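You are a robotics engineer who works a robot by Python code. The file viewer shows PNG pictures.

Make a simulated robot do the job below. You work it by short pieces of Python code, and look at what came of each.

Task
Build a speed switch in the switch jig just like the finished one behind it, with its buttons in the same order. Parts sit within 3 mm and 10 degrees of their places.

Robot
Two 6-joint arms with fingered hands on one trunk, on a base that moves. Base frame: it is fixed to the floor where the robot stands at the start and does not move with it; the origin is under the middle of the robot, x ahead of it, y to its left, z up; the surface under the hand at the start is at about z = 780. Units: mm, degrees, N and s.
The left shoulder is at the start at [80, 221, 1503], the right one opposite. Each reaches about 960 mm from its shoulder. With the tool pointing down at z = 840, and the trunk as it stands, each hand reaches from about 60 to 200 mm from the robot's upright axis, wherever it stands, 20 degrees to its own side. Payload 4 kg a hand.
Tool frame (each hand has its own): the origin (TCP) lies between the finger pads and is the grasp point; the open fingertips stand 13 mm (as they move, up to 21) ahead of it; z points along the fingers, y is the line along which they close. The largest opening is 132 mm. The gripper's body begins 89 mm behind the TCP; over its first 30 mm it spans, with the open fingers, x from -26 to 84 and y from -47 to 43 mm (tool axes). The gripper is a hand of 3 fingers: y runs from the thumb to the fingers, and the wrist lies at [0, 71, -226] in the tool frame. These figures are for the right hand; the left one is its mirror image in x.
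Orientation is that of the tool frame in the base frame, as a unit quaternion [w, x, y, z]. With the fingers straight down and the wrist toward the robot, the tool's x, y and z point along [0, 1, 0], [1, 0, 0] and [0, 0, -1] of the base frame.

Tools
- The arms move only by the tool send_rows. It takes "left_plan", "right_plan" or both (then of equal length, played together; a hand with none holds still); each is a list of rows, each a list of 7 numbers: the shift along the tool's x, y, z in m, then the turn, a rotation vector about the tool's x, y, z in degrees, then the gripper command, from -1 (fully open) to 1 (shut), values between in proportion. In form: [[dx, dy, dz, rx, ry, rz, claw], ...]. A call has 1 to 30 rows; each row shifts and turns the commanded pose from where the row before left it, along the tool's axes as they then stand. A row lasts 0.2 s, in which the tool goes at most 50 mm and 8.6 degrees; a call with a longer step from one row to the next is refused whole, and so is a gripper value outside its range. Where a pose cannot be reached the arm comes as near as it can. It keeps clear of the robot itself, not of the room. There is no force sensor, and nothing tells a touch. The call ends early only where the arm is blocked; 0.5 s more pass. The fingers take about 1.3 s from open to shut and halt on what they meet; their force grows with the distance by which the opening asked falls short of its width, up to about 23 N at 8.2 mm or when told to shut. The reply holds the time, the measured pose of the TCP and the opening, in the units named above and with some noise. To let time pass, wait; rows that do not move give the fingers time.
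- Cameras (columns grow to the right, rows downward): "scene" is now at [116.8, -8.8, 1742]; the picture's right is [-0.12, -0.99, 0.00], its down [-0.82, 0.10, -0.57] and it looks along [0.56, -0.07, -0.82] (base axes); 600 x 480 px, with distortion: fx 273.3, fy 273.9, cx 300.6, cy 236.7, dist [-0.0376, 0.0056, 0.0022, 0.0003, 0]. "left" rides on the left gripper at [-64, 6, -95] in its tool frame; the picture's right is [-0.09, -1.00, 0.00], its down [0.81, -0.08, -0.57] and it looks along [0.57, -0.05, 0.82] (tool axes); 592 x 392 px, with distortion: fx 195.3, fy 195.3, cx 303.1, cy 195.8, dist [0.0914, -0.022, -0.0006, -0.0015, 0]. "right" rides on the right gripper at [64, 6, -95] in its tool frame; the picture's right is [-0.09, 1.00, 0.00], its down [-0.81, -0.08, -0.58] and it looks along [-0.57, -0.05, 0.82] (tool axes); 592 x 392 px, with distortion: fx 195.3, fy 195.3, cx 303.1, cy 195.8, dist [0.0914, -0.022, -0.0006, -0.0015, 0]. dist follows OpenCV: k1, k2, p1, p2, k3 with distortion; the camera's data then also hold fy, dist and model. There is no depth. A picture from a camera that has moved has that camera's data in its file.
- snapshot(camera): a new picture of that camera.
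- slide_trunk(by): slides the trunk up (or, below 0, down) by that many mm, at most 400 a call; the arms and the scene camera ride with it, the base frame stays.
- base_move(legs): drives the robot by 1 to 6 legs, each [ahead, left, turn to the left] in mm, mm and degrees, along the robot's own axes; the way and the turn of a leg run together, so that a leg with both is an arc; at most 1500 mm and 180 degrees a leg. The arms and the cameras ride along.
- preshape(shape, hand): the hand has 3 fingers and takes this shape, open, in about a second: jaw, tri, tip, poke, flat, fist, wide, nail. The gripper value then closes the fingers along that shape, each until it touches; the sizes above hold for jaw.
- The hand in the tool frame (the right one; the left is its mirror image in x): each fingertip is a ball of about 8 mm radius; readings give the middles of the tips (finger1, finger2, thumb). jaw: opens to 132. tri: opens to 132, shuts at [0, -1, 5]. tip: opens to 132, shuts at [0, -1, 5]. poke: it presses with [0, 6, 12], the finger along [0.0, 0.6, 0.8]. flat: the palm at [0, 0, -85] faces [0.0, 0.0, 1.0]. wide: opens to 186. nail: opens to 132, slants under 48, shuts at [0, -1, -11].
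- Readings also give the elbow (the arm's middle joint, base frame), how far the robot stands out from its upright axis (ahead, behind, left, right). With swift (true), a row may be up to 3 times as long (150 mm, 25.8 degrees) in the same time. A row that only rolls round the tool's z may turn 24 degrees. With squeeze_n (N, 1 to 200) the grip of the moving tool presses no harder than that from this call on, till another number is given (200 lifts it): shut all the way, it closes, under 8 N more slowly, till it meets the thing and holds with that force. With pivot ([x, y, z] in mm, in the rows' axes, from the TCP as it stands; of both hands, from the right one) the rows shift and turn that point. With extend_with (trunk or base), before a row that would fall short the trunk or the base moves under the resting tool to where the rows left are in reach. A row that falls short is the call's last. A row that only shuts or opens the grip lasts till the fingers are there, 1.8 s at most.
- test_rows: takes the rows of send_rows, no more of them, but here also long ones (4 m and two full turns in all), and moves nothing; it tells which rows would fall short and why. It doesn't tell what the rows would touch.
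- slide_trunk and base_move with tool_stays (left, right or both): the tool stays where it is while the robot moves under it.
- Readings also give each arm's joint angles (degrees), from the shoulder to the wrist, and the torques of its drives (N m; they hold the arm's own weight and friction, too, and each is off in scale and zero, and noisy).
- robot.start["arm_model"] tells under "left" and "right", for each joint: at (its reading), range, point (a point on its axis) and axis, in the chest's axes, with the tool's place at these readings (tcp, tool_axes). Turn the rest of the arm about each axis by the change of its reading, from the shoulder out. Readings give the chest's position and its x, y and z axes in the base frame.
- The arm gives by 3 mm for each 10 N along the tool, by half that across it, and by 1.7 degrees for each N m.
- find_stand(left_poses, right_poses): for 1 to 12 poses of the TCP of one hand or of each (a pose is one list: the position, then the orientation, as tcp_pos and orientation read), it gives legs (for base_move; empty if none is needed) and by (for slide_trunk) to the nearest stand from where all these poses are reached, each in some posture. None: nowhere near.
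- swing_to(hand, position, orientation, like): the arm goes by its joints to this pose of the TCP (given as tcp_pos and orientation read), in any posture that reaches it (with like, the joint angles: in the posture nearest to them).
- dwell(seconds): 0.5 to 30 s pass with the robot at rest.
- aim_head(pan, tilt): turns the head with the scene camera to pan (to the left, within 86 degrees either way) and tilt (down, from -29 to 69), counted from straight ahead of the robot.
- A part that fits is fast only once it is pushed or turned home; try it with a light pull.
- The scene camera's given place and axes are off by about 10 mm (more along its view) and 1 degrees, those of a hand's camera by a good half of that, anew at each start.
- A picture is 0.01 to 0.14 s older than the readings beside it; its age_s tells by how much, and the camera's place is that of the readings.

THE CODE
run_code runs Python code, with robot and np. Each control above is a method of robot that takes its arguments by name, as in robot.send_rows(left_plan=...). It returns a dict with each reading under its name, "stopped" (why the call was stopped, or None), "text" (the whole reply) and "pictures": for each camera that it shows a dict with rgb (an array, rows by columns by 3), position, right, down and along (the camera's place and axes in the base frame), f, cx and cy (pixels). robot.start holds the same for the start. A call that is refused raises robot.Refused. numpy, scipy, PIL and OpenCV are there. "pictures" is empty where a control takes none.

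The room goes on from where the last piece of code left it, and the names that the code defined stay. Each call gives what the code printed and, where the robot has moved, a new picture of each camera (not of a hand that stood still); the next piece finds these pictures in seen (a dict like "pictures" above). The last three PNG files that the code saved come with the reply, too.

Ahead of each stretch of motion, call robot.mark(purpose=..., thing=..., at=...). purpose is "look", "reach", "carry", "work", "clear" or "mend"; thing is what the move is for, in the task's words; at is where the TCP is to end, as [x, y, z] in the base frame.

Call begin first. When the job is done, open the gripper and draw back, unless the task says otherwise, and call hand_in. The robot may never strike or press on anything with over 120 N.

Request:
begin()

```text
The code runs in /workdir/runs/start0.
time: 0.0
left_tcp_pos: [728.7, 222.3, 998.7]
left_orientation: [0.175, 0.685, 0.685, 0.175]
left_grip_width: 131.9
left_shape: jaw
left_fingertips: [[-11.9, 74.0, 4.3], [12.2, 73.7, 4.2], [-0.5, -74.9, 4.6]]
left_joint angles: [0.0, 36.5, 0.0, 61.2, 0.0, -109.0, 0.0]
left_joint torques: [0.61, 17.58, -0.47, 6.53, -0.02, 0.04, 0.02]
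left_elbow: [333.5, 219.8, 1226.3]
right_tcp_pos: [672.3, -126.6, 995.4]
right_orientation: [0.0, 0.707, 0.707, 0.0]
right_grip_width: 132.1
right_shape: jaw
right_fingertips: [[12.3, 73.6, 4.8], [-11.0, 73.6, 5.0], [-0.5, -74.9, 4.0]]
right_joint angles: [-8.2, 59.2, 0.0, 16.8, 5.8, -115.5, 8.8]
right_joint torques: [1.05, 23.54, -1.21, 5.24, -0.03, -0.64, 0.53]
right_elbow: [418.5, -172.3, 1342.0]
trunk travel left (down, up): [-755.0, 85.0]
robot x, y, heading: [-0.1, 2.7, 0.1]
stands out: [807.0, 290.0, 293.0, 302.0]
chest position: [5.5, 0.5, 1502.1]
chest axes: [[1.0, 0.0, -0.0039], [0.0, 1.0, -0.0003], [0.0039, 0.0003, 1.0]]
head pan, tilt: [-6.7, 55.2]
at 0 s; pictures: scene, right, left
```

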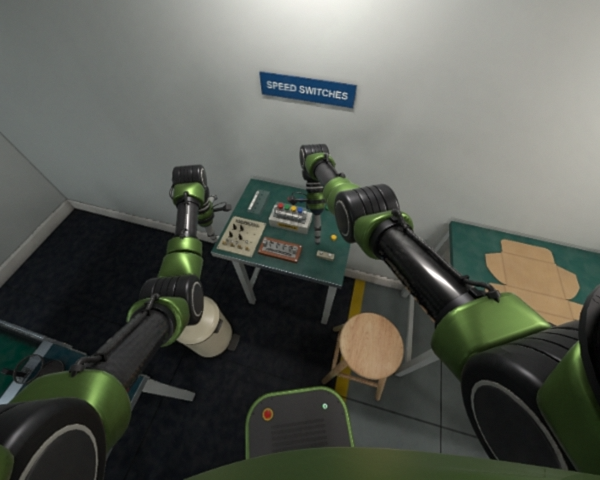

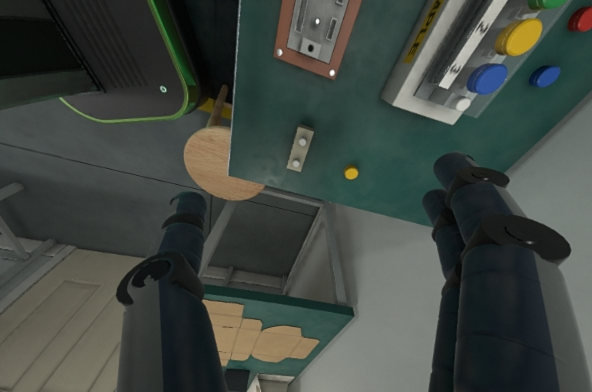

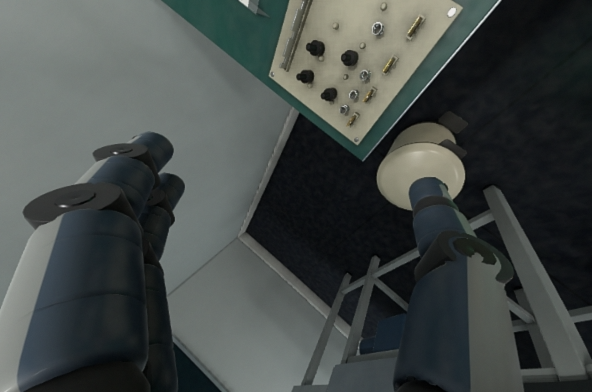

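```python
from PIL import Image
import cv2
print(robot.start.keys())
P=robot.start['pictures']
for k,v in P.items():
    print(k,{a:(b if a!='rgb' else b.shape) for a,b in v.items()})
def crop(p,box,s,name):
    im=Image.fromarray(p['rgb'] if isinstance(p,dict) else p).crop(box)
    im=im.resize((int(im.width*s),int(im.height*s)),Image.BICUBIC); im.save(name)
crop(P['scene'],(200,165,360,295),7,'a.png')
crop(P['right'],(220,0,592,240),3.5,'b.png')
crop(P['left'],(200,0,520,180),4,'c.png')
print(robot.start['arm_model'])
```

```text
dict_keys(['stopped', 'text', 'time', 'left_tcp_pos', 'left_orientation', 'left_grip_width', 'left_shape', 'left_fingertips', 'left_joint angles', 'left_joint torques', 'left_elbow', 'right_tcp_pos', 'right_orientation', 'right_grip_width', 'right_shape', 'right_fingertips', 'right_joint angles', 'right_joint torques', 'right_elbow', 'trunk travel left (down, up)', 'robot x, y, heading', 'stands out', 'chest position', 'chest axes', 'head pan, tilt', 'pictures', 'arm_model'])
scene {'position': array([ 116.8,   -8.8, 1742. ]), 'right': array([-1.160e-01, -9.932e-01,  7.000e-04]), 'down': array([-0.8183,  0.0952, -0.5668]), 'along': array([ 0.5629, -0.0664, -0.8238]), 'f': 273.3, 'cx': 300.6, 'cy': 236.7, 'fy': 273.9, 'dist': array([-0.0376,  0.0056,  0.0022,  0.0003,  0.    ]), 'model': 'radial', 'age_s': 0.021, 'rgb': (480, 600, 3)}
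right {'position': array([ 677.3,  -61.7, 1089. ]), 'right': array([ 0.9958, -0.0919, -0.    ]), 'down': array([-0.0752, -0.8145,  0.5753]), 'along': array([-0.0529, -0.5727, -0.818 ]), 'f': 195.3, 'cx': 303.1, 'cy': 195.8, 'fy': 195.3, 'dist': array([ 0.0914, -0.022 , -0.0006, -0.0015,  0.    ]), 'model': 'radial', 'age_s': 0.042, 'rgb': (392, 592, 3)}
left {'position': array([ 688.6,  158.3, 1084.1]), 'right': array([-0.8737, -0.093 , -0.4775]), 'down': array([-0.3422,  0.8151,  0.4674]), 'along': array([ 0.3458,  0.5717, -0.744 ]), 'f': 195.3, 'cx': 303.1, 'cy': 195.8, 'fy': 195.3, 'dist': array([ 0.0914, -0.022 , -0.0006, -0.0015,  0.    ]), 'model': 'radial', 'age_s': 0.037, 'rgb': (392, 592, 3)}
{'left': {'at': [0.0, 36.53, 0.0, 61.23, -0.02, -108.95, -0.03], 'range': [[-107.0, 107.0], [-66.0, 124.0], [0.0, 0.0], [2.0, 147.0], [-164.0, 164.0], [-115.0, 115.0], [-172.0, 172.0]], 'point': [[73.7, 220.4, 104.1], [74.1, 220.4, 0.5], [141.4, 220.4, -89.6], [328.9, 220.5, -277.2], [442.6, 220.5, -299.6], [672.9, 220.5, -267.3], [659.6, 220.5, -336.0]], 'axis': [[-0.0039, -0.0003, 1.0], [0.0, -1.0, -0.0003], [0.0, 0.0, 0.0], [0.0, -1.0, -0.0003], [-0.9903, 0.0001, -0.139], [0.0, -1.0, -0.0005], [0.1902, -0.0005, 0.9817]], 'slides': [False, False, False, False, False, False, False], 'tcp': [720.6, 220.6, -498.8], 'tool_axes': [[0.0004, 1.0, 0.0005], [0.8743, -0.0006, 0.4853], [0.4853, 0.0002, -0.8743]]}, 'right': {'at': [-8.17, 59.21, 0.0, 16.78, 5.79, -115.46, 8.78], 'range': [[-107.0, 107.0], [-66.0, 124.0], [0.0, 0.0], [2.0, 147.0], [-164.0, 164.0], [-115.0, 115.0], [-172.0, 172.0]], 'point': [[73.7, -221.3, 104.0], [74.1, -221.2, 0.4], [170.0, -207.5, -56.8], [412.8, -172.6, -157.7], [509.0, -158.8, -220.6], [732.6, -126.7, -276.1], [687.9, -126.7, -329.9]], 'axis': [[0.0039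, 0.0003, -1.0], [0.1422, -0.9898, 0.0003], [0.0, 0.0, 0.0], [0.1422, -0.9898, 0.0003], [0.9613, 0.138, -0.2384], [0.1177, -0.9882, -0.0976], [-0.6382, 0.0001, -0.7699]], 'slides': [False, False, False, False, False, False, False], 'tcp': [663.3, -126.7, -502.1], 'tool_axes': [[-0.0001, 1.0, 0.0002], [1.0, 0.0001, 0.006], [0.006, 0.0002, -1.0]]}}
at 0 s; pictures: a.png, b.png, c.png
```

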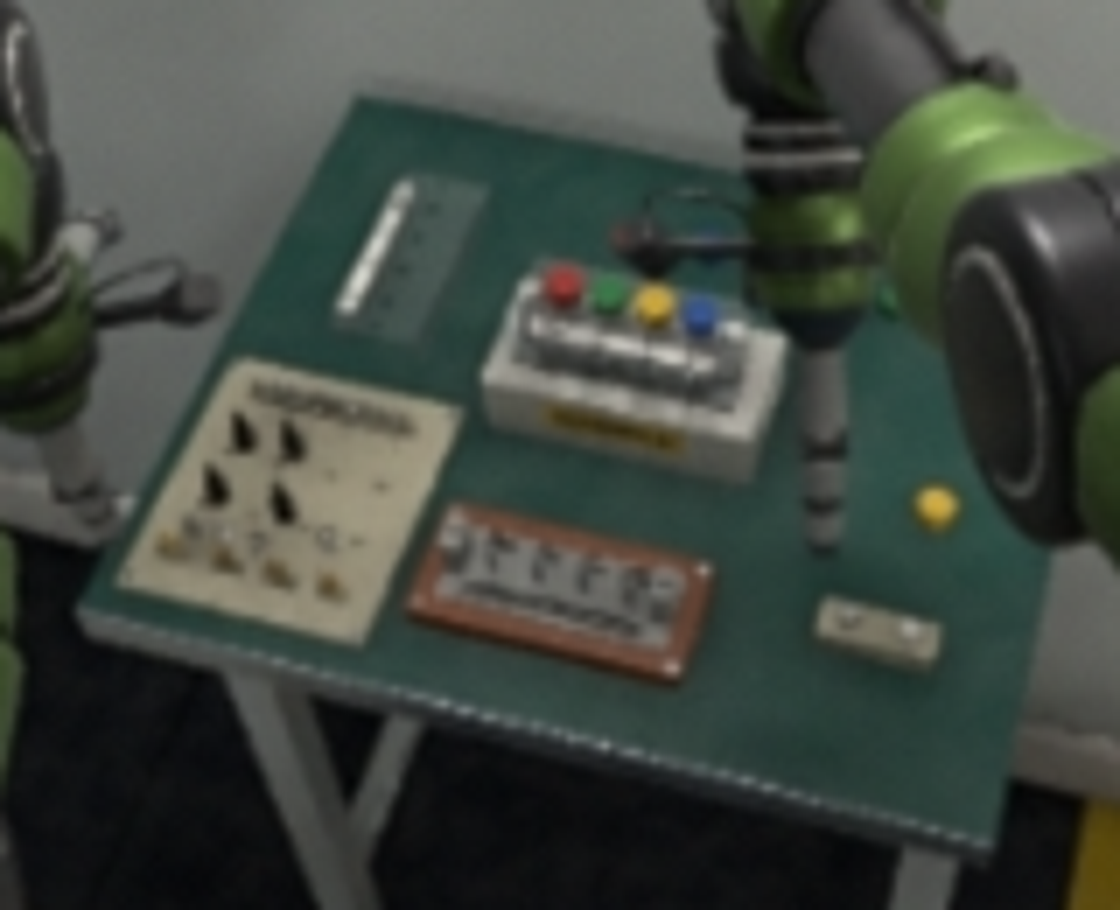

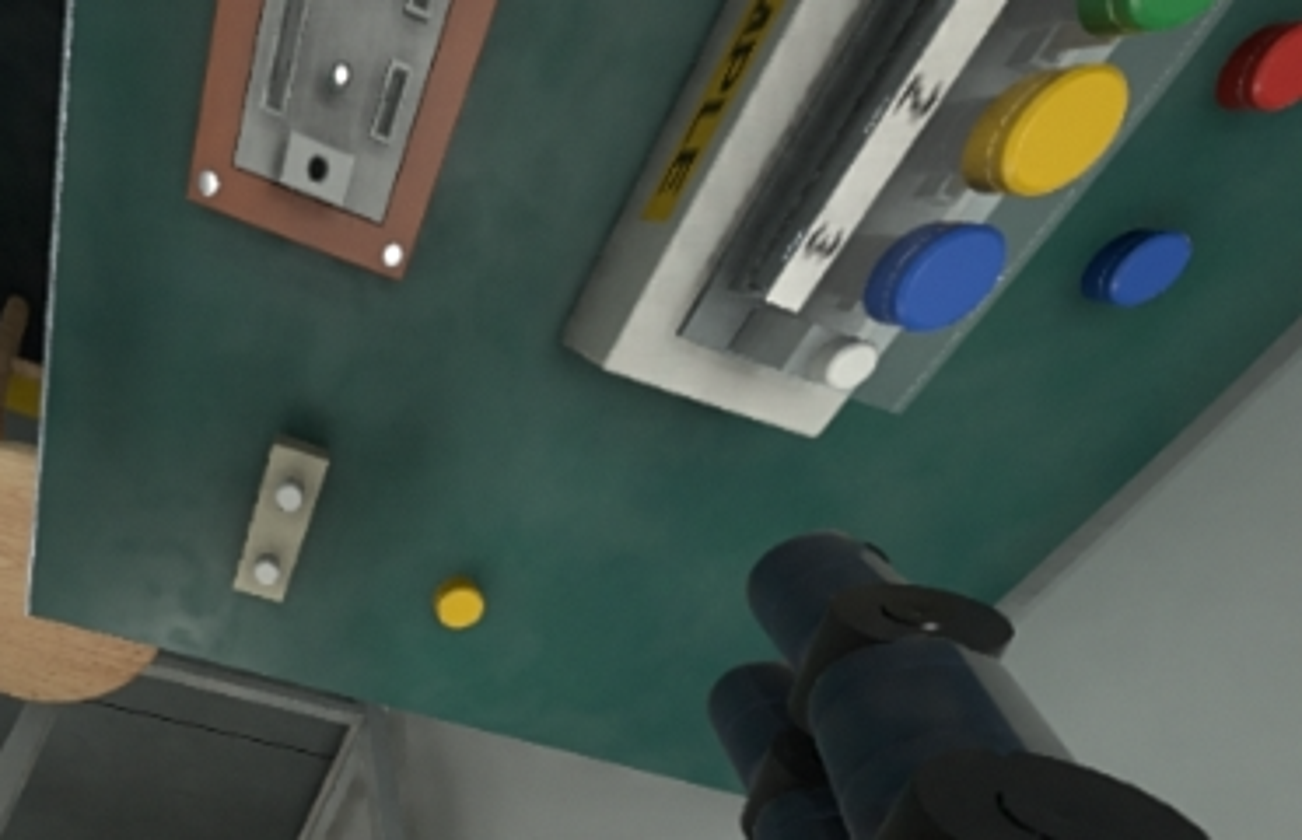

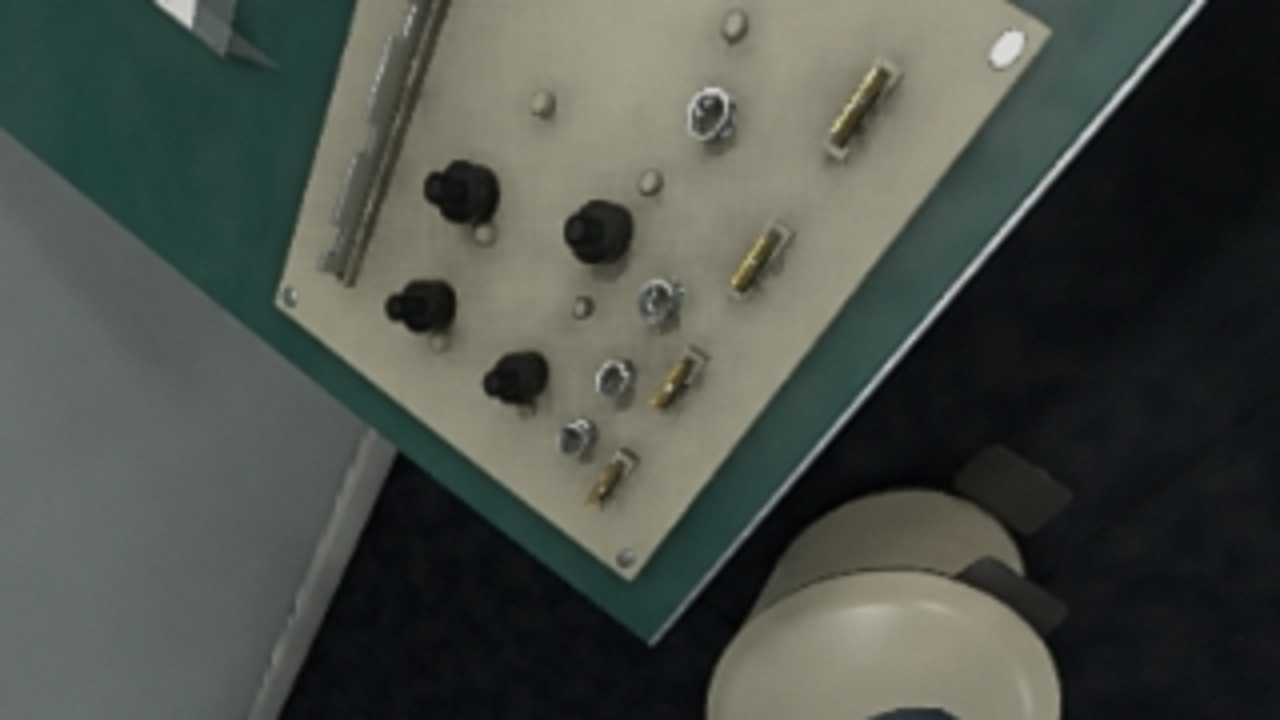

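```python
from scipy.spatial.transform import Rotation as Rot
np.set_printoptions(precision=2,suppress=True,linewidth=150)
def K(p): return np.array([[p['f'],0,p['cx']],[0,p.get('fy',p['f']),p['cy']],[0,0,1.]])
def Rc(p): return np.array([p['right'],p['down'],p['along']],float)  # rows: cam axes
def ray(p,uv):
    uv=np.array(uv,float).reshape(-1,1,2)
    n=cv2.undistortPointsIter(uv,K(p),np.array(p['dist'],float),None,None,(cv2.TERM_CRITERIA_COUNT|cv2.TERM_CRITERIA_EPS,100,1e-9)).reshape(-1,2)
    d=np.c_[n,np.ones(len(n))]@Rc(p)
    return d/np.linalg.norm(d,axis=1,keepdims=True)
def bp(p,uv,z):
    d=ray(p,uv); o=np.array(p['position'],float)
    t=(z-o[2])/d[:,2]
    r=o+d*t[:,None]
    return r[0] if np.ndim(uv)==1 else r
def proj(p,X):
    X=np.array(X,float); s=X.shape
    c=(X.reshape(-1,3)-p['position'])@Rc(p).T
    x=c[:,0]/c[:,2]; y=c[:,1]/c[:,2]; r2=x*x+y*y
    k1,k2,p1,p2,k3=p['dist']
    f=1+k1*r2+k2*r2*r2+k3*r2**3
    xd=x*f+2*p1*x*y+p2*(r2+2*x*x); yd=y*f+p1*(r2+2*y*y)+2*p2*x*y
    uv=np.c_[p['f']*xd+p['cx'],p.get('fy',p['f'])*yd+p['cy']]
    return uv.reshape(s[:-1]+(2,))
def tri(obs):
    A=np.zeros((3,3));b=np.zeros(3)
    for p,uv in obs:
        d=ray(p,uv)[0];M=np.eye(3)-np.outer(d,d);A+=M;b+=M@p['position']
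    X=np.linalg.solve(A,b)
    return X,[proj(p,X)-np.array(uv) for p,uv in obs]
def avg(cam,n=6):
    ps=[robot.snapshot(camera=cam)['pictures'][cam] for i in range(n)]
    q=dict(ps[-1]); q['rgb']=np.clip(np.mean([p['rgb'].astype(float) for p in ps],0)+.5,0,255).astype(np.uint8)
    for k in ['position','right','down','along']: q[k]=np.mean([p[k] for p in ps],0)
    q['ps']=[p['position'] for p in ps]
    return q
def ortho(p,x0,x1,y0,y1,z,s,name=None,grid=20):
    # top view: up = +x, left = +y
    xs=np.arange(x1,x0,-1/s); ys=np.arange(y1,y0,-1/s)
    G=np.stack(list(np.meshgrid(xs,ys,indexing='ij'))+[np.full((len(xs),len(ys)),z)],-1)
    uv=proj(p,G).astype(np.float32)
    im=cv2.remap(p['rgb'],uv[...,0],uv[...,1],cv2.INTER_CUBIC)
    if grid:
        for x in np.arange(np.ceil(x0/grid)*grid,x1,grid):
            r=int((x1-x)*s); cv2.line(im,(0,r),(8,r),(255,255,0),1); cv2.putText(im,str(int(x)),(10,r+4),0,.4,(255,255,0),1)
        for y in np.arange(np.ceil(y0/grid)*grid,y1,grid):
            c=int((y1-y)*s); cv2.line(im,(c,0),(c,8),(255,255,0),1); cv2.putText(im,str(int(y)),(c-12,20),0,.4,(255,255,0),1)
    if name: Image.fromarray(im).save(name)
    return im
S0=avg('scene',8);R0=avg('right',8);L0=avg('left',8)
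print(R0['ps'],S0['ps'])
ortho(S0,480,980,-280,300,780,2,'a.png',50)
ortho(R0,480,980,-280,300,780,2,'b.png',50)
ortho(L0,480,980,-280,300,780,2,'c.png',50)
print(robot.snapshot(camera='scene')['time'])
```

```text
[array([ 677.3,  -61.7, 1089. ]), array([ 677.3,  -61.7, 1089. ]), array([ 677.3,  -61.7, 1089. ]), array([ 677.3,  -61.7, 1089. ]), array([ 677.3,  -61.7, 1089. ]), array([ 677.3,  -61.7, 1089. ]), array([ 677.3,  -61.7, 1089. ]), array([ 677.3,  -61.7, 1089. ])] [array([ 116.8,   -8.8, 1742. ]), array([ 116.8,   -8.8, 1742. ]), array([ 116.8,   -8.8, 1742. ]), array([ 116.8,   -8.8, 1742. ]), array([ 116.8,   -8.8, 1742. ]), array([ 116.8,   -8.8, 1742. ]), array([ 116.8,   -8.8, 1742. ]), array([ 116.8,   -8.8, 1742. ])]
Traceback (most recent call last):
  File "code2", line 55, in <module>
    print(robot.snapshot(camera='scene')['time'])
          ~~~~~~~~~~~~~~~~~~~~~~~~~~~~~~^^^^^^^^
KeyError: 'time'
at 0 s; pictures: a.png, b.png, c.png
```

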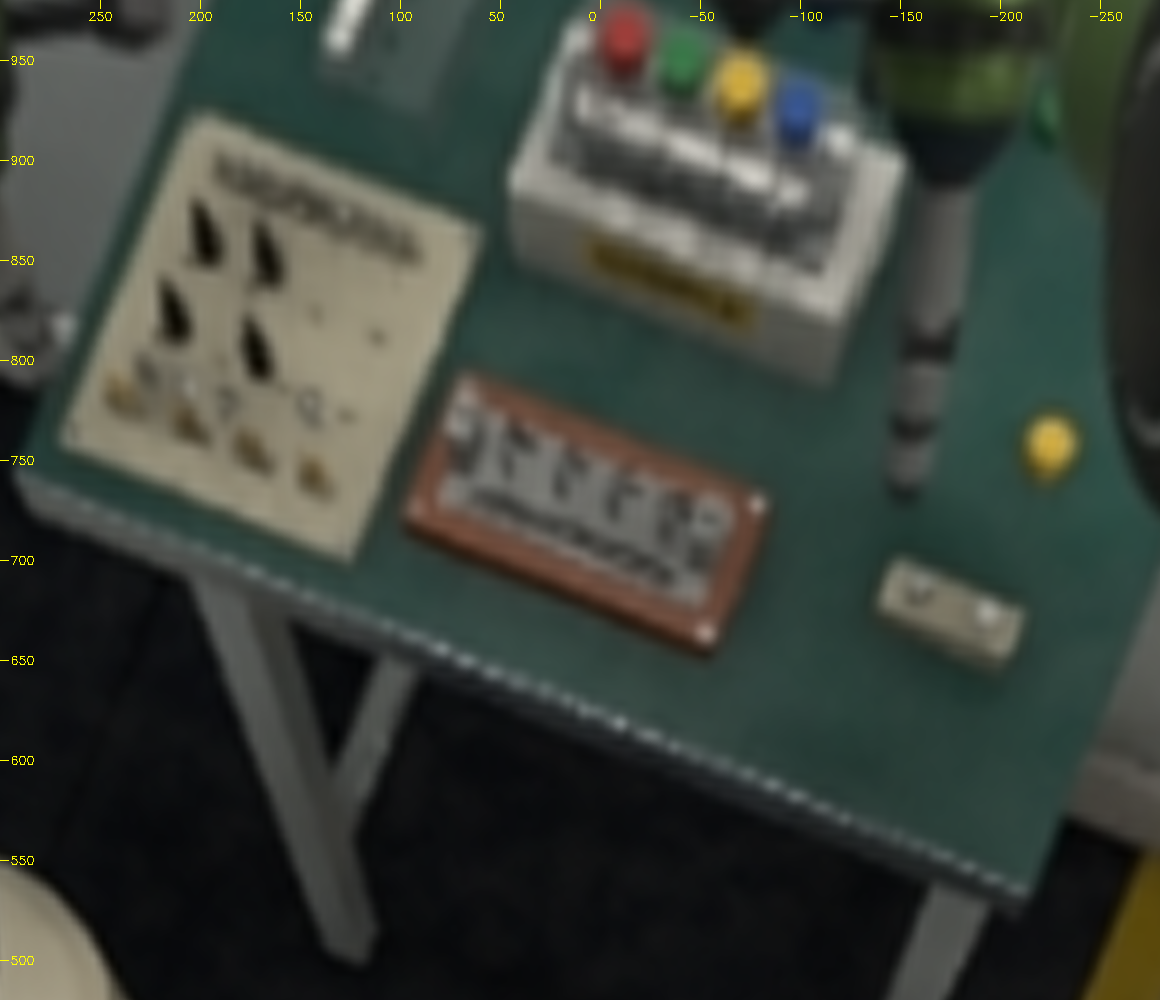

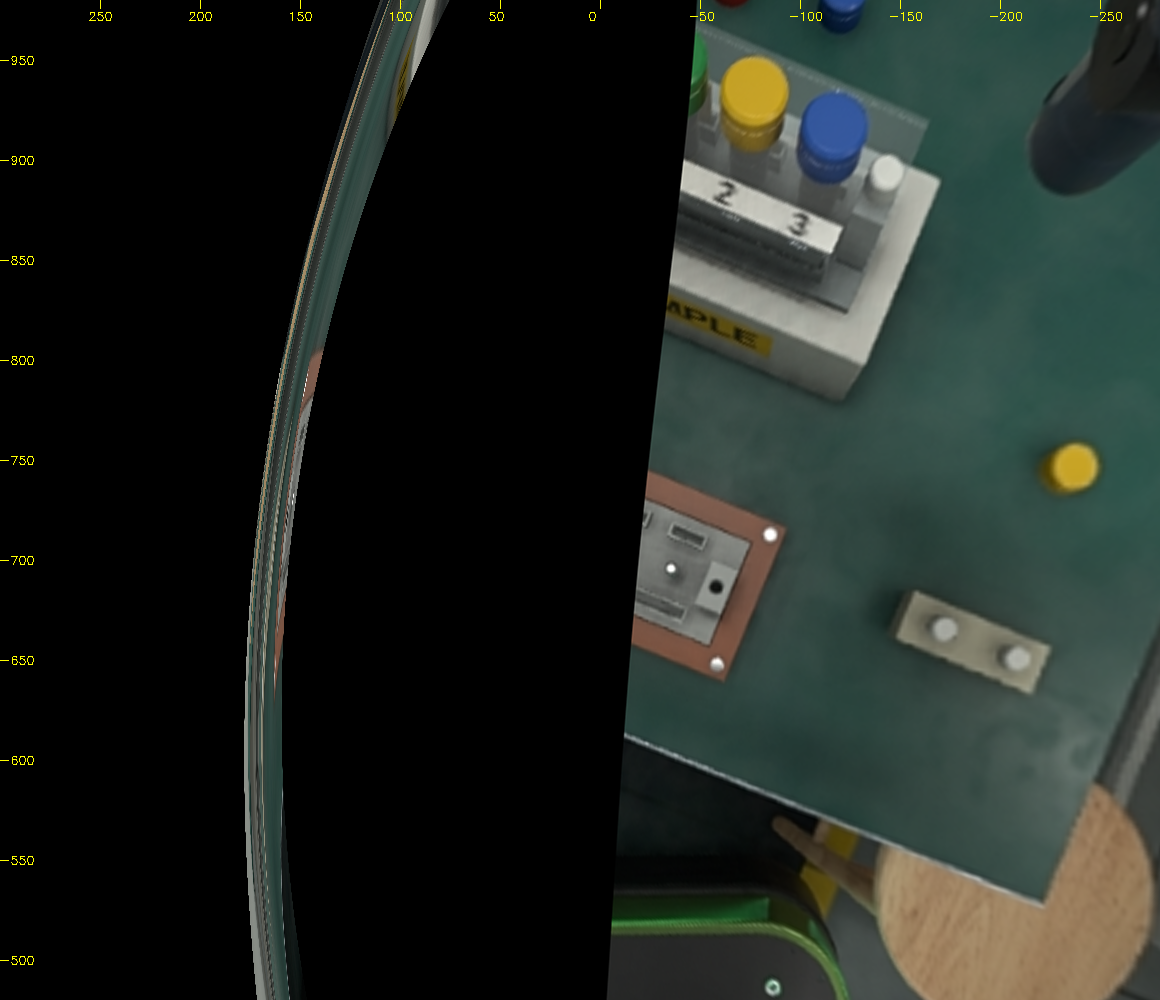

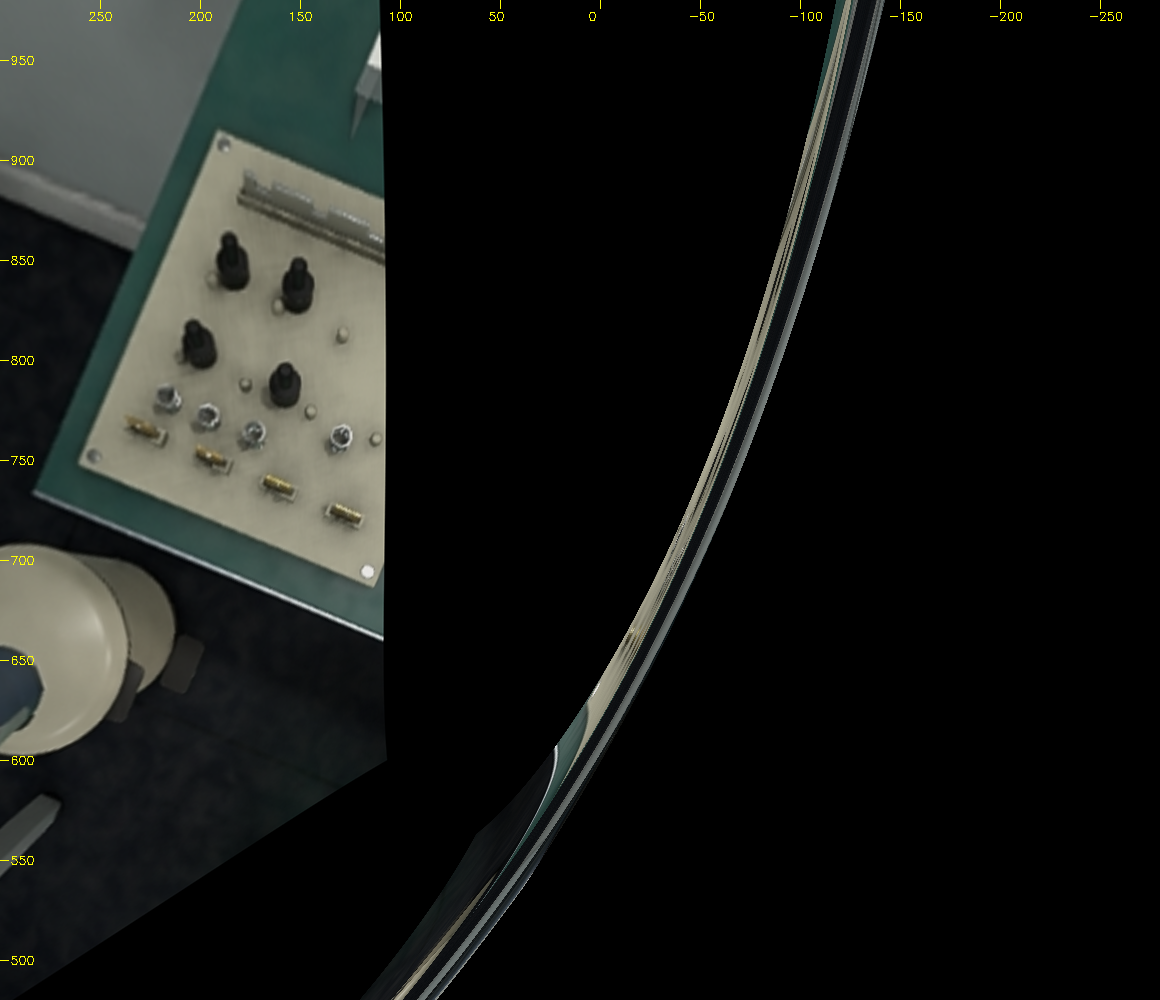

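```python
print(tri([(S0,(372,345)),(R0,(226,162))]))
print('table corner FR',tri([(S0,(341.8,286)),(R0,(229,175))]))
print('table corner FL',tri([(S0,(211,252)),(L0,(362.7,161))]))
print('yellow',tri([(S0,(333.8,237.3)),(R0,(351.5,173))]))
print('jig corner',tri([(S0,(296,260.3)),(R0,(279.5,52))]))
print('tray corner',tri([(S0,(217,248)),(L0,(358,145))]))
ortho(S0,-100,1400,-900,900,0,0.6,'a.png',100)
crop(S0,(150,230,450,450),4,'b.png')
ortho(S0,560,1160,-380,320,780,1.7,'c.png',50)
```

```text
(array([ 372.42, -359.27,  432.17]), [array([-2.18,  1.01]), array([1.31, 2.91])])
table corner FR (array([ 530.85, -217.75,  781.42]), [array([ 0.56, -0.32]), array([-0.68, -1.29])])
table corner FL (array([732.34, 282.89, 791.15]), [array([0.92, 0.25]), array([-1.27,  2.17])])
yellow (array([ 741.75, -223.05,  801.48]), [array([ 0.24, -0.28]), array([-0.54, -0.74])])
jig corner (array([650.45, -56.1 , 799.62]), [array([ 0.66, -0.02]), array([-0.2 , -2.89])])
tray corner (array([743.46, 257.39, 800.3 ]), [array([0.81, 0.13]), array([-0.96,  2.12])])
at 0 s; pictures: a.png, b.png, c.png
```

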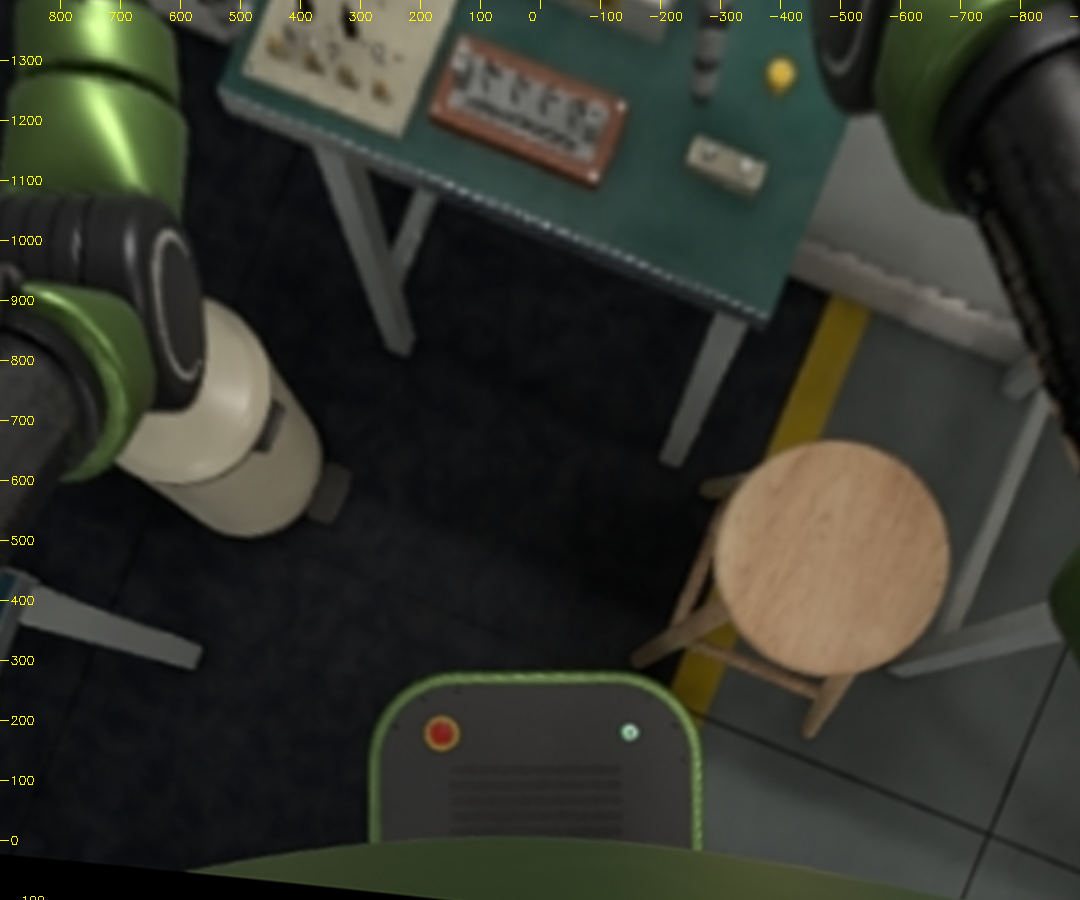

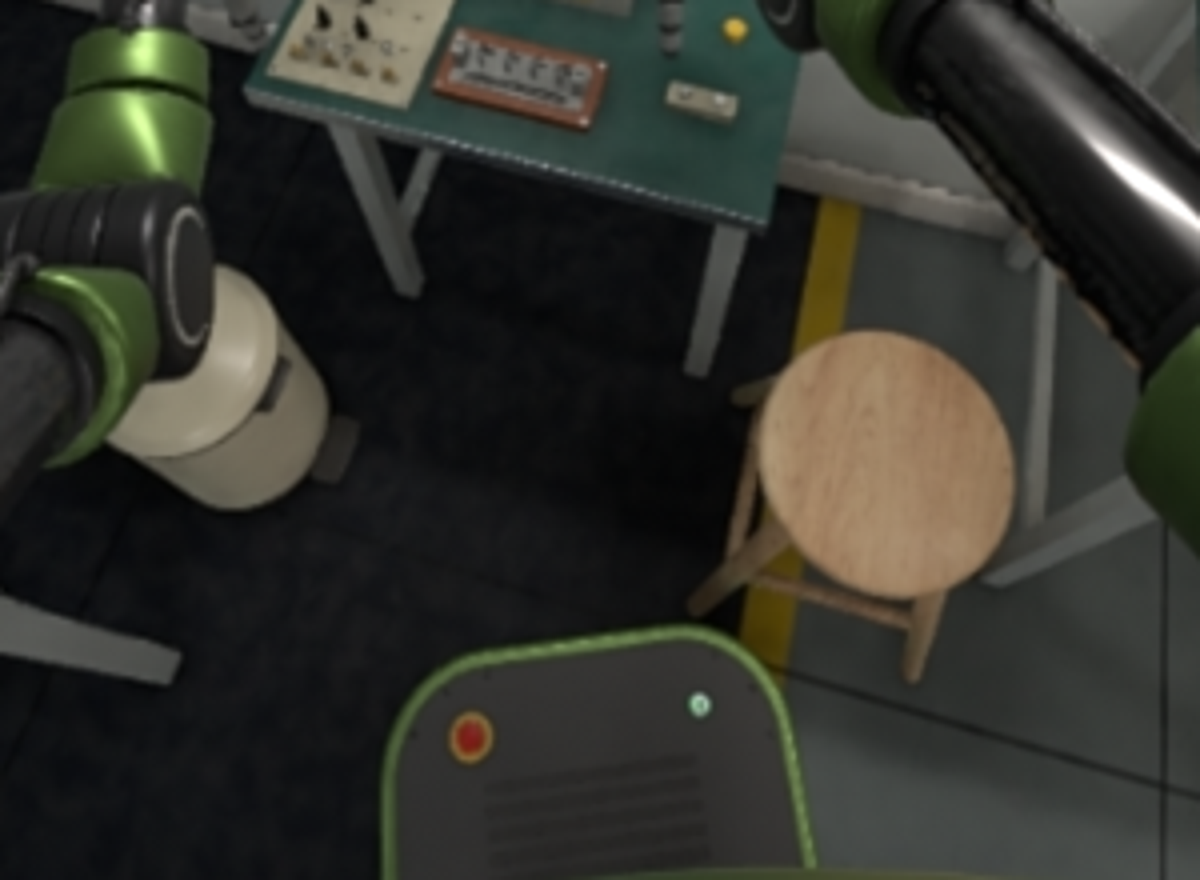

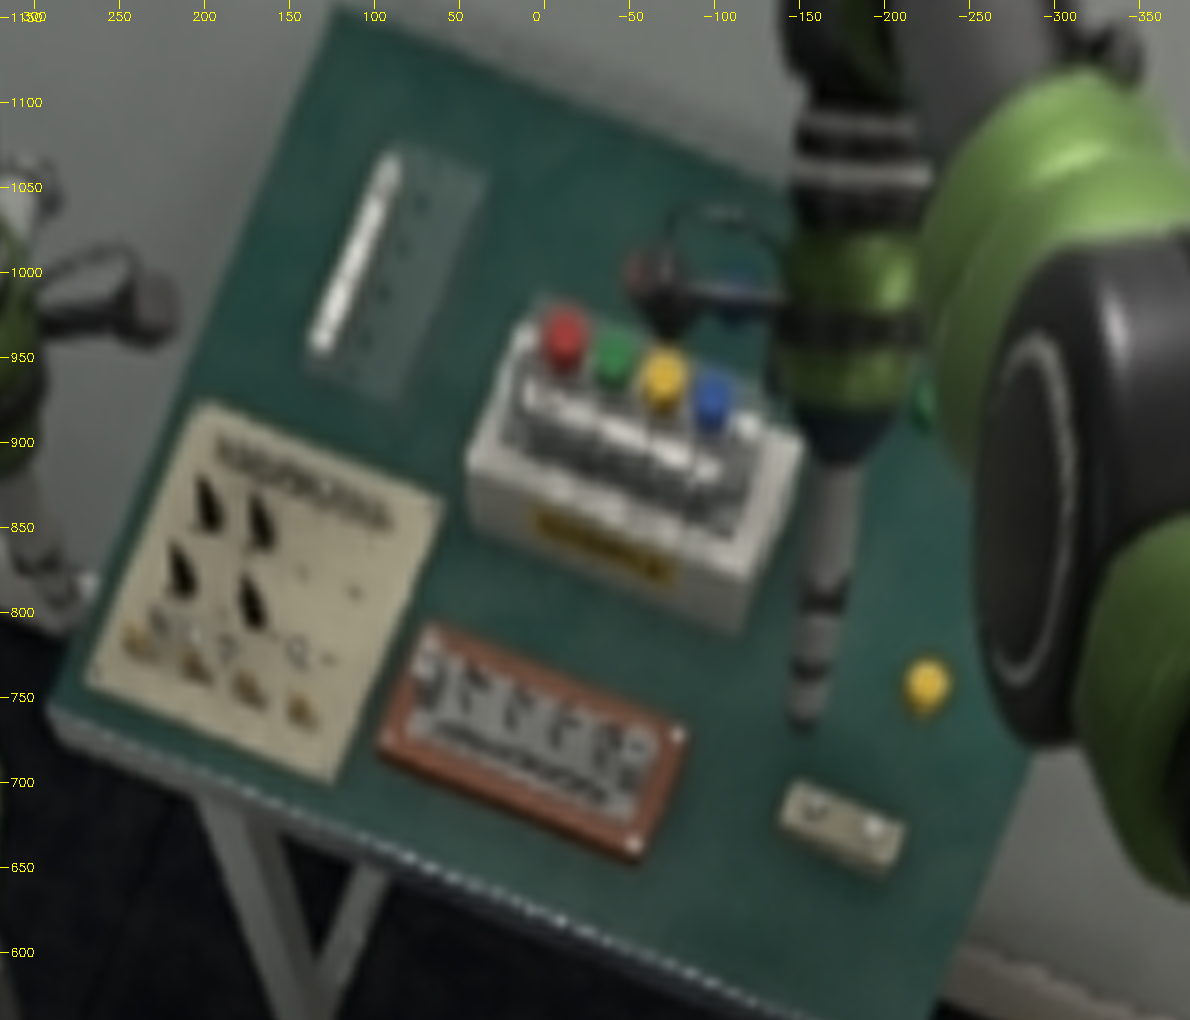

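```python
AM=robot.start['arm_model']
from scipy.optimize import least_squares
def q2R(q): return Rot.from_quat([q[1],q[2],q[3],q[0]]).as_matrix()
def R2q(R):
    q=Rot.from_matrix(R).as_quat(); return [q[3],q[0],q[1],q[2]]
JI=[0,1,3,4,5,6]
def fk(h,q,pts=False):
    m=AM[h]; R=np.eye(3); t=np.zeros(3); out=[]
    for j in JI:
        a=np.array(m['axis'][j]);a=a/np.linalg.norm(a);p=np.array(m['point'][j])
        out.append(R@p+t)
        Rj=Rot.from_rotvec(a*np.radians(q[j]-m['at'][j])).as_matrix()
        t=R@(p-Rj@p)+t; R=R@Rj
    P=R@np.array(m['tcp'])+t; Rt=R@np.array(m['tool_axes']).T
    return (P,Rt,out) if pts else (P,Rt)
def ik(h,P,Rt,q0):
    m=AM[h]; rg=np.array(m['range'])[JI]
    def f(x):
        q=np.zeros(7);q[JI]=x
        p,r=fk(h,q)
        return np.r_[p-P,Rot.from_matrix(r@Rt.T).as_rotvec()*300]
    x0=np.clip(np.array(q0,float)[JI],rg[:,0]+1,rg[:,1]-1)
    s=least_squares(f,x0,bounds=(rg[:,0],rg[:,1]),max_nfev=60,xtol=1e-5)
    q=np.zeros(7);q[JI]=s.x
    return q,np.linalg.norm(s.fun)
def Rdown(yaw,):
    # tool y points along heading yaw (deg), z down
    a=np.radians(yaw); y=np.array([np.cos(a),np.sin(a),0]); z=np.array([0,0,-1.]); return np.c_[np.cross(y,z),y,z]
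print(Rdown(0))
# chest frame: robot axis at v=-350,l=-20
for h in ['right','left']:
  for cz in [1150,1300]:
    for nm,(v,l) in dict(jig=(94,9),tray=(60,200),cover=(323,182),btn=(380,0),yel=(198,-195)).items():
        s=''
        for yaw in [0,45,90,135,180,-135,-90,-45]:
            best=None
            for q0 in ([0,30,0,60,0,-90,0],[0,30,0,60,0,-60,120],[0,30,0,60,0,-60,-120],[0,30,0,60,90,-60,120],[0,30,0,60,-90,-60,-120]):
                q,e=ik(h,np.array([v+350,l+20,815-cz]),Rdown(yaw),q0)
                if e<2: best=q;break
            s+=f' {yaw}:'+('--' if best is None else str(best[JI].round().astype(int).tolist()).replace(' ',''))
        print(h,cz,nm,s)
```

```text
[[-0.  1.  0.]
 [ 1.  0.  0.]
 [ 0.  0. -1.]]
right 1150 jig  0:-- 45:-- 90:-- 135:-- 180:[-40,16,124,-25,-106,-155] -135:[-32,15,126,9,-102,172] -90:[-26,19,120,39,-113,140] -45:--
right 1150 tray  0:-- 45:-- 90:-- 135:-- 180:[-59,31,98,-34,-104,-137] -135:-- -90:[-48,29,102,26,-98,149] -45:--
right 1150 cover  0:-- 45:-- 90:-- 135:-- 180:[-39,58,48,-25,-74,-141] -135:[-34,55,54,7,-70,169] -90:[-30,63,37,34,-80,121] -45:--
right 1150 btn  0:-- 45:-- 90:-- 135:[-26,57,50,-37,-91,-116] 180:[-22,49,66,-14,-77,-159] -135:[-18,49,65,18,-78,155] -90:[-15,58,48,39,-93,111] -45:--
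right 1150 yel  0:-- 45:-- 90:-- 135:[-13,22,115,-35,-109,-142] 180:-- -135:[1,20,117,28,-105,150] -90:-- -45:--
right 1300 jig  0:-- 45:-- 90:-- 135:[-43,11,102,-42,-107,-107] 180:[-40,4,111,-24,-83,-144] -135:[-32,2,113,9,-76,168] -90:[-26,7,107,35,-94,125] -45:--
right 1300 tray  0:-- 45:-- 90:-- 135:[-60,31,72,-41,-110,-87] 180:[-59,22,86,-33,-86,-125] -135:[-54,18,93,-6,-71,-171] -90:[-48,20,89,26,-79,140] -45:[-45,28,77,41,-101,100]
right 1300 cover  0:-- 45:-- 90:-- 135:-- 180:-- -135:[-34,54,29,10,-45,165] -90:-- -45:--
right 1300 btn  0:-- 45:-- 90:-- 135:[-26,62,15,-41,-67,-96] 180:[-22,44,49,-17,-57,-153] -135:[-18,45,48,21,-58,147] -90:-- -45:--
right 1300 yel  0:-- 45:-- 90:[-14,18,92,-43,-114,-93] 135:[-13,10,103,-33,-90,-129] 180:-- -135:[1,9,105,27,-84,139] -90:[3,16,95,42,-108,102] -45:--
left 1150 jig  0:-- 45:-- 90:-- 135:[-24,11,131,14,-104,167] 180:[-33,12,130,-21,-106,-160] -135:-- -90:-- -45:--
left 1150 tray  0:-- 45:-- 90:-- 135:[10,4,141,35,-115,149] 180:-- -135:[-10,4,141,-35,-115,-149] -90:-- -45:--
left 1150 cover  0:-- 45:-- 90:[5,43,76,45,-115,107] 135:[3,36,90,29,-96,143] 180:-- -135:[-7,36,89,-31,-97,-140] -90:-- -45:--
left 1150 btn  0:-- 45:-- 90:[-11,56,52,39,-97,110] 135:[-14,47,69,20,-81,152] 180:[-19,46,71,-12,-79,-163] -135:[-22,53,58,-36,-92,-120] -90:[-22,70,22,-38,-107,-74] -45:--
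left 1150 yel  0:-- 45:-- 90:[-34,39,84,32,-97,136] 135:-- 180:[-44,38,86,-27,-93,-145] -135:[-46,45,72,-44,-112,-108] -90:-- -45:--
left 1300 jig  0:-- 45:-- 90:[-18,4,111,38,-98,120] 135:[-24,-2,118,14,-78,161] 180:[-33,-1,117,-20,-81,-151] -135:[-37,5,109,-41,-104,-112] -90:-- -45:--
left 1300 tray  0:-- 45:-- 90:-- 135:[10,-11,127,32,-90,133] 180:-- -135:[-10,-11,127,-32,-90,-133] -90:-- -45:--
left 1300 cover  0:[-2,67,2,1,-110,2] 45:-- 90:[5,37,62,41,-100,92] 135:[3,28,77,29,-78,133] 180:-- -135:[-7,28,76,-31,-79,-129] -90:[-8,38,60,-40,-102,-89] -45:--
left 1300 btn  0:-- 45:-- 90:[-11,57,24,41,-76,93] 135:[-14,42,53,22,-61,144] 180:[-19,41,55,-14,-58,-158] -135:[-22,51,36,-38,-74,-106] -90:-- -45:--
left 1300 yel  0:[-36,63,12,24,-108,37] 45:[-33,43,51,40,-101,84] 90:[-34,32,70,33,-79,125] 135:-- 180:[-45,30,73,-28,-75,-135] -135:[-46,40,57,-40,-96,-93] -90:[-45,55,29,-29,-111,-49] -45:--
at 0 s; pictures: none, as the robot has not moved
```

```python
print('stool foot R',bp(R0,(223,85),0),'scene',bp(S0,(324,382),0),bp(S0,(334,329),0))
print('pedal L',bp(L0,[(449,111),(468,124),(456,136),(438,123)],25),'scene',bp(S0,[(239.5,335.5),(234,351)],25))
crop(R0,(160,60,290,210),6,'a.png'); crop(L0,(360,90,500,230),6,'b.png')
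TH=np.radians(-22.1); T0=np.array([631.5,32.])
ev=np.array([np.cos(TH),np.sin(TH),0]); el=np.array([-np.sin(TH),np.cos(TH),0]); ez=np.array([0,0,1.])
RT=np.c_[ev,el,ez]; OT=np.array([631.5,32,0.])
def W(p): return np.array(p,float)@RT.T+OT
def Tb(p): return (np.array(p,float)-OT)@RT
# analytic ik
def aik(h,P,Rt):
    m=AM[h]; q0=np.array(m['at'],float)
    if h not in _c:
        qz=np.zeros(7); p,r,pts=fk(h,qz,True)
        ax=[];R=np.eye(3)
        for j in JI:
            a=np.array(m['axis'][j]);a/=np.linalg.norm(a);ax.append(R@a)
            R=R@Rot.from_rotvec(a*np.radians(-m['at'][j])).as_matrix()
        _c[h]=(p,r,pts,ax)
    p,r,pts,ax=_c[h]
    wt=r.T@(pts[4]-p); w=P+Rt@wt; S=pts[1]
    d=w-S; q1=np.arctan2(d[1],d[0])*np.sign(ax[0][2]); rr=np.hypot(d[0],d[1])
    a=pts[2]-pts[1]; b=pts[4]-pts[2]; La=np.hypot(a[0],a[2]); Lb=np.hypot(b[0],b[2]); D=np.hypot(rr,d[2])
    c=(D*D-La*La-Lb*Lb)/(2*La*Lb)
    if abs(c)>1: return None
    e=np.arccos(c); aa=np.arctan2(a[2],a[0]); ab=np.arctan2(b[2],b[0])
    q4=e-(ab-aa); q2=np.arctan2(d[2],rr)-np.arctan2(Lb*np.sin(e),La+Lb*np.cos(e))-aa
    R3=(Rot.from_rotvec(ax[0]*q1)*Rot.from_rotvec(ax[1]*q2)*Rot.from_rotvec(ax[2]*q4)).as_matrix()
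    M=R3.T@Rt@r.T
    B=np.c_[ax[4],np.cross(ax[3],ax[4]),ax[3]] # x=j6, z=j5
    e3=Rot.from_matrix(B.T@M@B).as_euler('ZXZ',degrees=True)
    s7=np.sign(ax[3]@ax[5])
    sols=[]
    for (u,v,w_) in [e3,(e3[0]+180,-e3[1],e3[2]+180)]:
        wr=lambda x:(x+180)%360-180
        sols.append(np.array([np.degrees(q1),np.degrees(q2),0,np.degrees(q4),wr(u),v,wr(w_*s7)]))
    return sols[1]
_c={}
print(aik('right',np.array([444,29,815-1300.]),Rdown(180)), aik('left',np.array([444,29,815-1300.]),Rdown(180)))
def margin(h,q):
    if q is None: return -99
    rg=np.array(AM[h]['range'])[JI]; x=q[JI]
    return min((x-rg[:,0]).min(),(rg[:,1]-x).min())
def toChest(st,P,R):
    v0,l0,hd,cz=st; Rz=Rot.from_euler('z',hd,degrees=True).as_matrix()
    return Rz.T@(np.array(P,float)-[v0,l0,cz])-[5,0,0],Rz.T@R
def tilt(R,ax,deg): return R@Rot.from_euler(ax,deg,degrees=True).as_matrix()
for st in [(-300,-20,0,1300),(-300,-20,0,1250),(-250,-20,0,1300),(-220,-20,0,1330),(-300,-10,15,1300),(-260,-10,10,1300),(-350,0,22,1300)]:
    print(st)
    for nm,P,R in [('jigL',(94,70,820),Rdown(180)),('jigR',(94,-55,820),Rdown(180)),('jigR up',(94,-55,930),Rdown(180)),('tray',(35,230,810),Rdown(180)),('tray up',(35,230,900),Rdown(180)),('bar',(165,180,810),Rdown(180)),('cover',(323,182,800),Rdown(90)),('covert',(323,182,800),tilt(Rdown(90),'y',15)),('covert up',(323,182,900),tilt(Rdown(90),'y',15)),('btn',(380,50,795),Rdown(180)),('screw',(90,-210,810),Rdown(150))]:
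        q=aik('right',*toChest(st,P,R)); print('  ',nm,None if q is None else q[JI].round(),round(margin('right',q)))
```

```text
stool foot R [ 288.31 -150.04    0.  ] scene [ 295.83 -165.28    0.  ] [ 584.02 -276.45    0.  ]
pedal L [[576.49 298.25  25.  ]
 [495.31 333.65  25.  ]
 [510.69 384.45  25.  ]
 [592.6  347.31  25.  ]] scene [[604.9  310.39  25.  ]
 [517.74 342.62  25.  ]]
[ -39.9     3.87    0.    111.17  -24.42  -83.14 -144.18] [ -32.6    -1.27    0.    117.02  -20.41  -81.29 -150.59]
(-300, -20, 0, 1300)
   jigL [ -52.    5.  111.  -30.  -89. -135.] 26
   jigR [ -37.   -8.  125.  -23.  -84. -147.] 22
   jigR up [ -37.    2.  136.  -23. -103. -155.] 11
   tray [ -69.   21.   87.  -37.  -91. -118.] 24
   tray up [ -69.   25.   96.  -37. -102. -126.] 13
   bar [ -53.   24.   83.  -31.  -81. -129.] 34
   cover None -99
   covert None -99
   covert up None -99
   btn [ -29.   38.   57.  -21.  -60. -147.] 25
   screw [ -15.  -17.  131.  -27.  -84. -140.] 16
(-300, -20, 0, 1250)
   jigL [ -52.    8.  116.  -30.  -96. -139.] 19
   jigR [ -37.   -5.  131.  -23.  -92. -151.] 16
   jigR up [ -37.    8.  139.  -25. -112. -160.] 3
   tray [ -69.   23.   93.  -37.  -97. -122.] 18
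   tray up [ -69.   29.  100.  -39. -107. -130.] 8
   bar [ -53.   26.   88.  -31.  -88. -133.] 27
   cover None -99
   covert None -99
   covert up None -99
   btn [ -29.   38.   65.  -19.  -68. -150.] 22
   screw [ -15.  -13.  137.  -27.  -93. -144.] 10
(-250, -20, 0, 1300)
   jigL [ -58.    1.  116.  -33.  -92. -131.] 23
   jigR [ -44.  -14.  130.  -26.  -86. -142.] 17
   jigR up [ -44.   -4.  142.  -27. -106. -152.] 5
   tray [ -74.   18.   91.  -38.  -95. -114.] 20
   tray up [ -74.   23.  100.  -40. -106. -123.] 9
   bar [ -58.   19.   89.  -33.  -86. -127.] 29
   cover None -99
   covert None -99
   covert up None -99
   btn [ -31.   29.   71.  -21.  -67. -146.] 26
   screw [ -18.  -25.  136.  -29.  -84. -136.] 11
(-220, -20, 0, 1330)
   jigL [ -62.   -3.  114.  -34.  -90. -125.] 25
   jigR [ -49.  -19.  129.  -29.  -82. -135.] 18
   jigR up [ -49.  -11.  143.  -29. -101. -145.] 4
   tray [ -77.   16.   89.  -39.  -94. -109.] 21
   tray up [ -77.   20.   99.  -40. -105. -118.] 10
   bar [ -61.   16.   89.  -34.  -84. -122.] 31
   cover None -99
   covert None -99
   covert up None -99
   btn [ -33.   25.   74.  -22.  -65. -144.] 28
   screw [ -21.  -31.  135.  -31.  -78. -129.] 12
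(-300, -10, 15, 1300)
   jigL [ -40.   -4.  121.  -32.  -91. -133.] 24
   jigR [ -23.  -19.  134.  -23.  -83. -146.] 13
   jigR up [ -23.   -8.  147.  -24. -104. -155.] 0
   tray [ -58.   13.   99.  -38.  -96. -116.] 19
   tray up [ -58.   18.  108.  -40. -107. -125.] 8
   bar [ -41.   14.   97.  -32.  -87. -129.] 28
   cover None -99
   covert None -99
   covert up None -99
   btn [ -13.   26.   77.  -19.  -68. -150.] 22
   screw [   7.  -27.  138.  -24.  -79. -144.] 9
(-260, -10, 10, 1300)
   jigL [ -50.   -5.  122.  -34.  -93. -130.] 22
   jigR [ -34.  -21.  135.  -26.  -84. -141.] 12
   jigR up [ -34.  -10.  148.  -27. -105. -152.] -1
   tray [ -66.   13.   98.  -39.  -98. -114.] 17
   tray up [ -66.   19.  107.  -41. -109. -123.] 6
   bar [ -49.   14.   97.  -33.  -88. -127.] 27
   cover [ -35.   54.   27.  -29. -110.  -48.] 5
   covert None -99
   covert up None -99
   btn [ -20.   23.   81.  -20.  -70. -149.] 23
   screw [  -3.  -31.  140.  -26.  -79. -139.] 7
(-350, 0, 22, 1300)
   jigL [ -27.   -5.  122.  -29.  -88. -138.] 25
   jigR [  -7.  -18.  133.  -18.  -80. -154.] 14
   jigR up [  -7.   -7.  145.  -19. -102. -161.] 2
   tray [ -47.   10.  102.  -37.  -95. -120.] 20
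   tray up [ -47.   16.  111.  -38. -106. -129.] 9
   bar [ -29.   13.   98.  -30.  -85. -133.] 30
   cover None -99
   covert None -99
   covert up None -99
   btn [  -2.   28.   74.  -17.  -66. -154.] 18
   screw [  22.  -23.  135.  -19.  -77. -152.] 12
at 0 s; pictures: a.png, b.png
```

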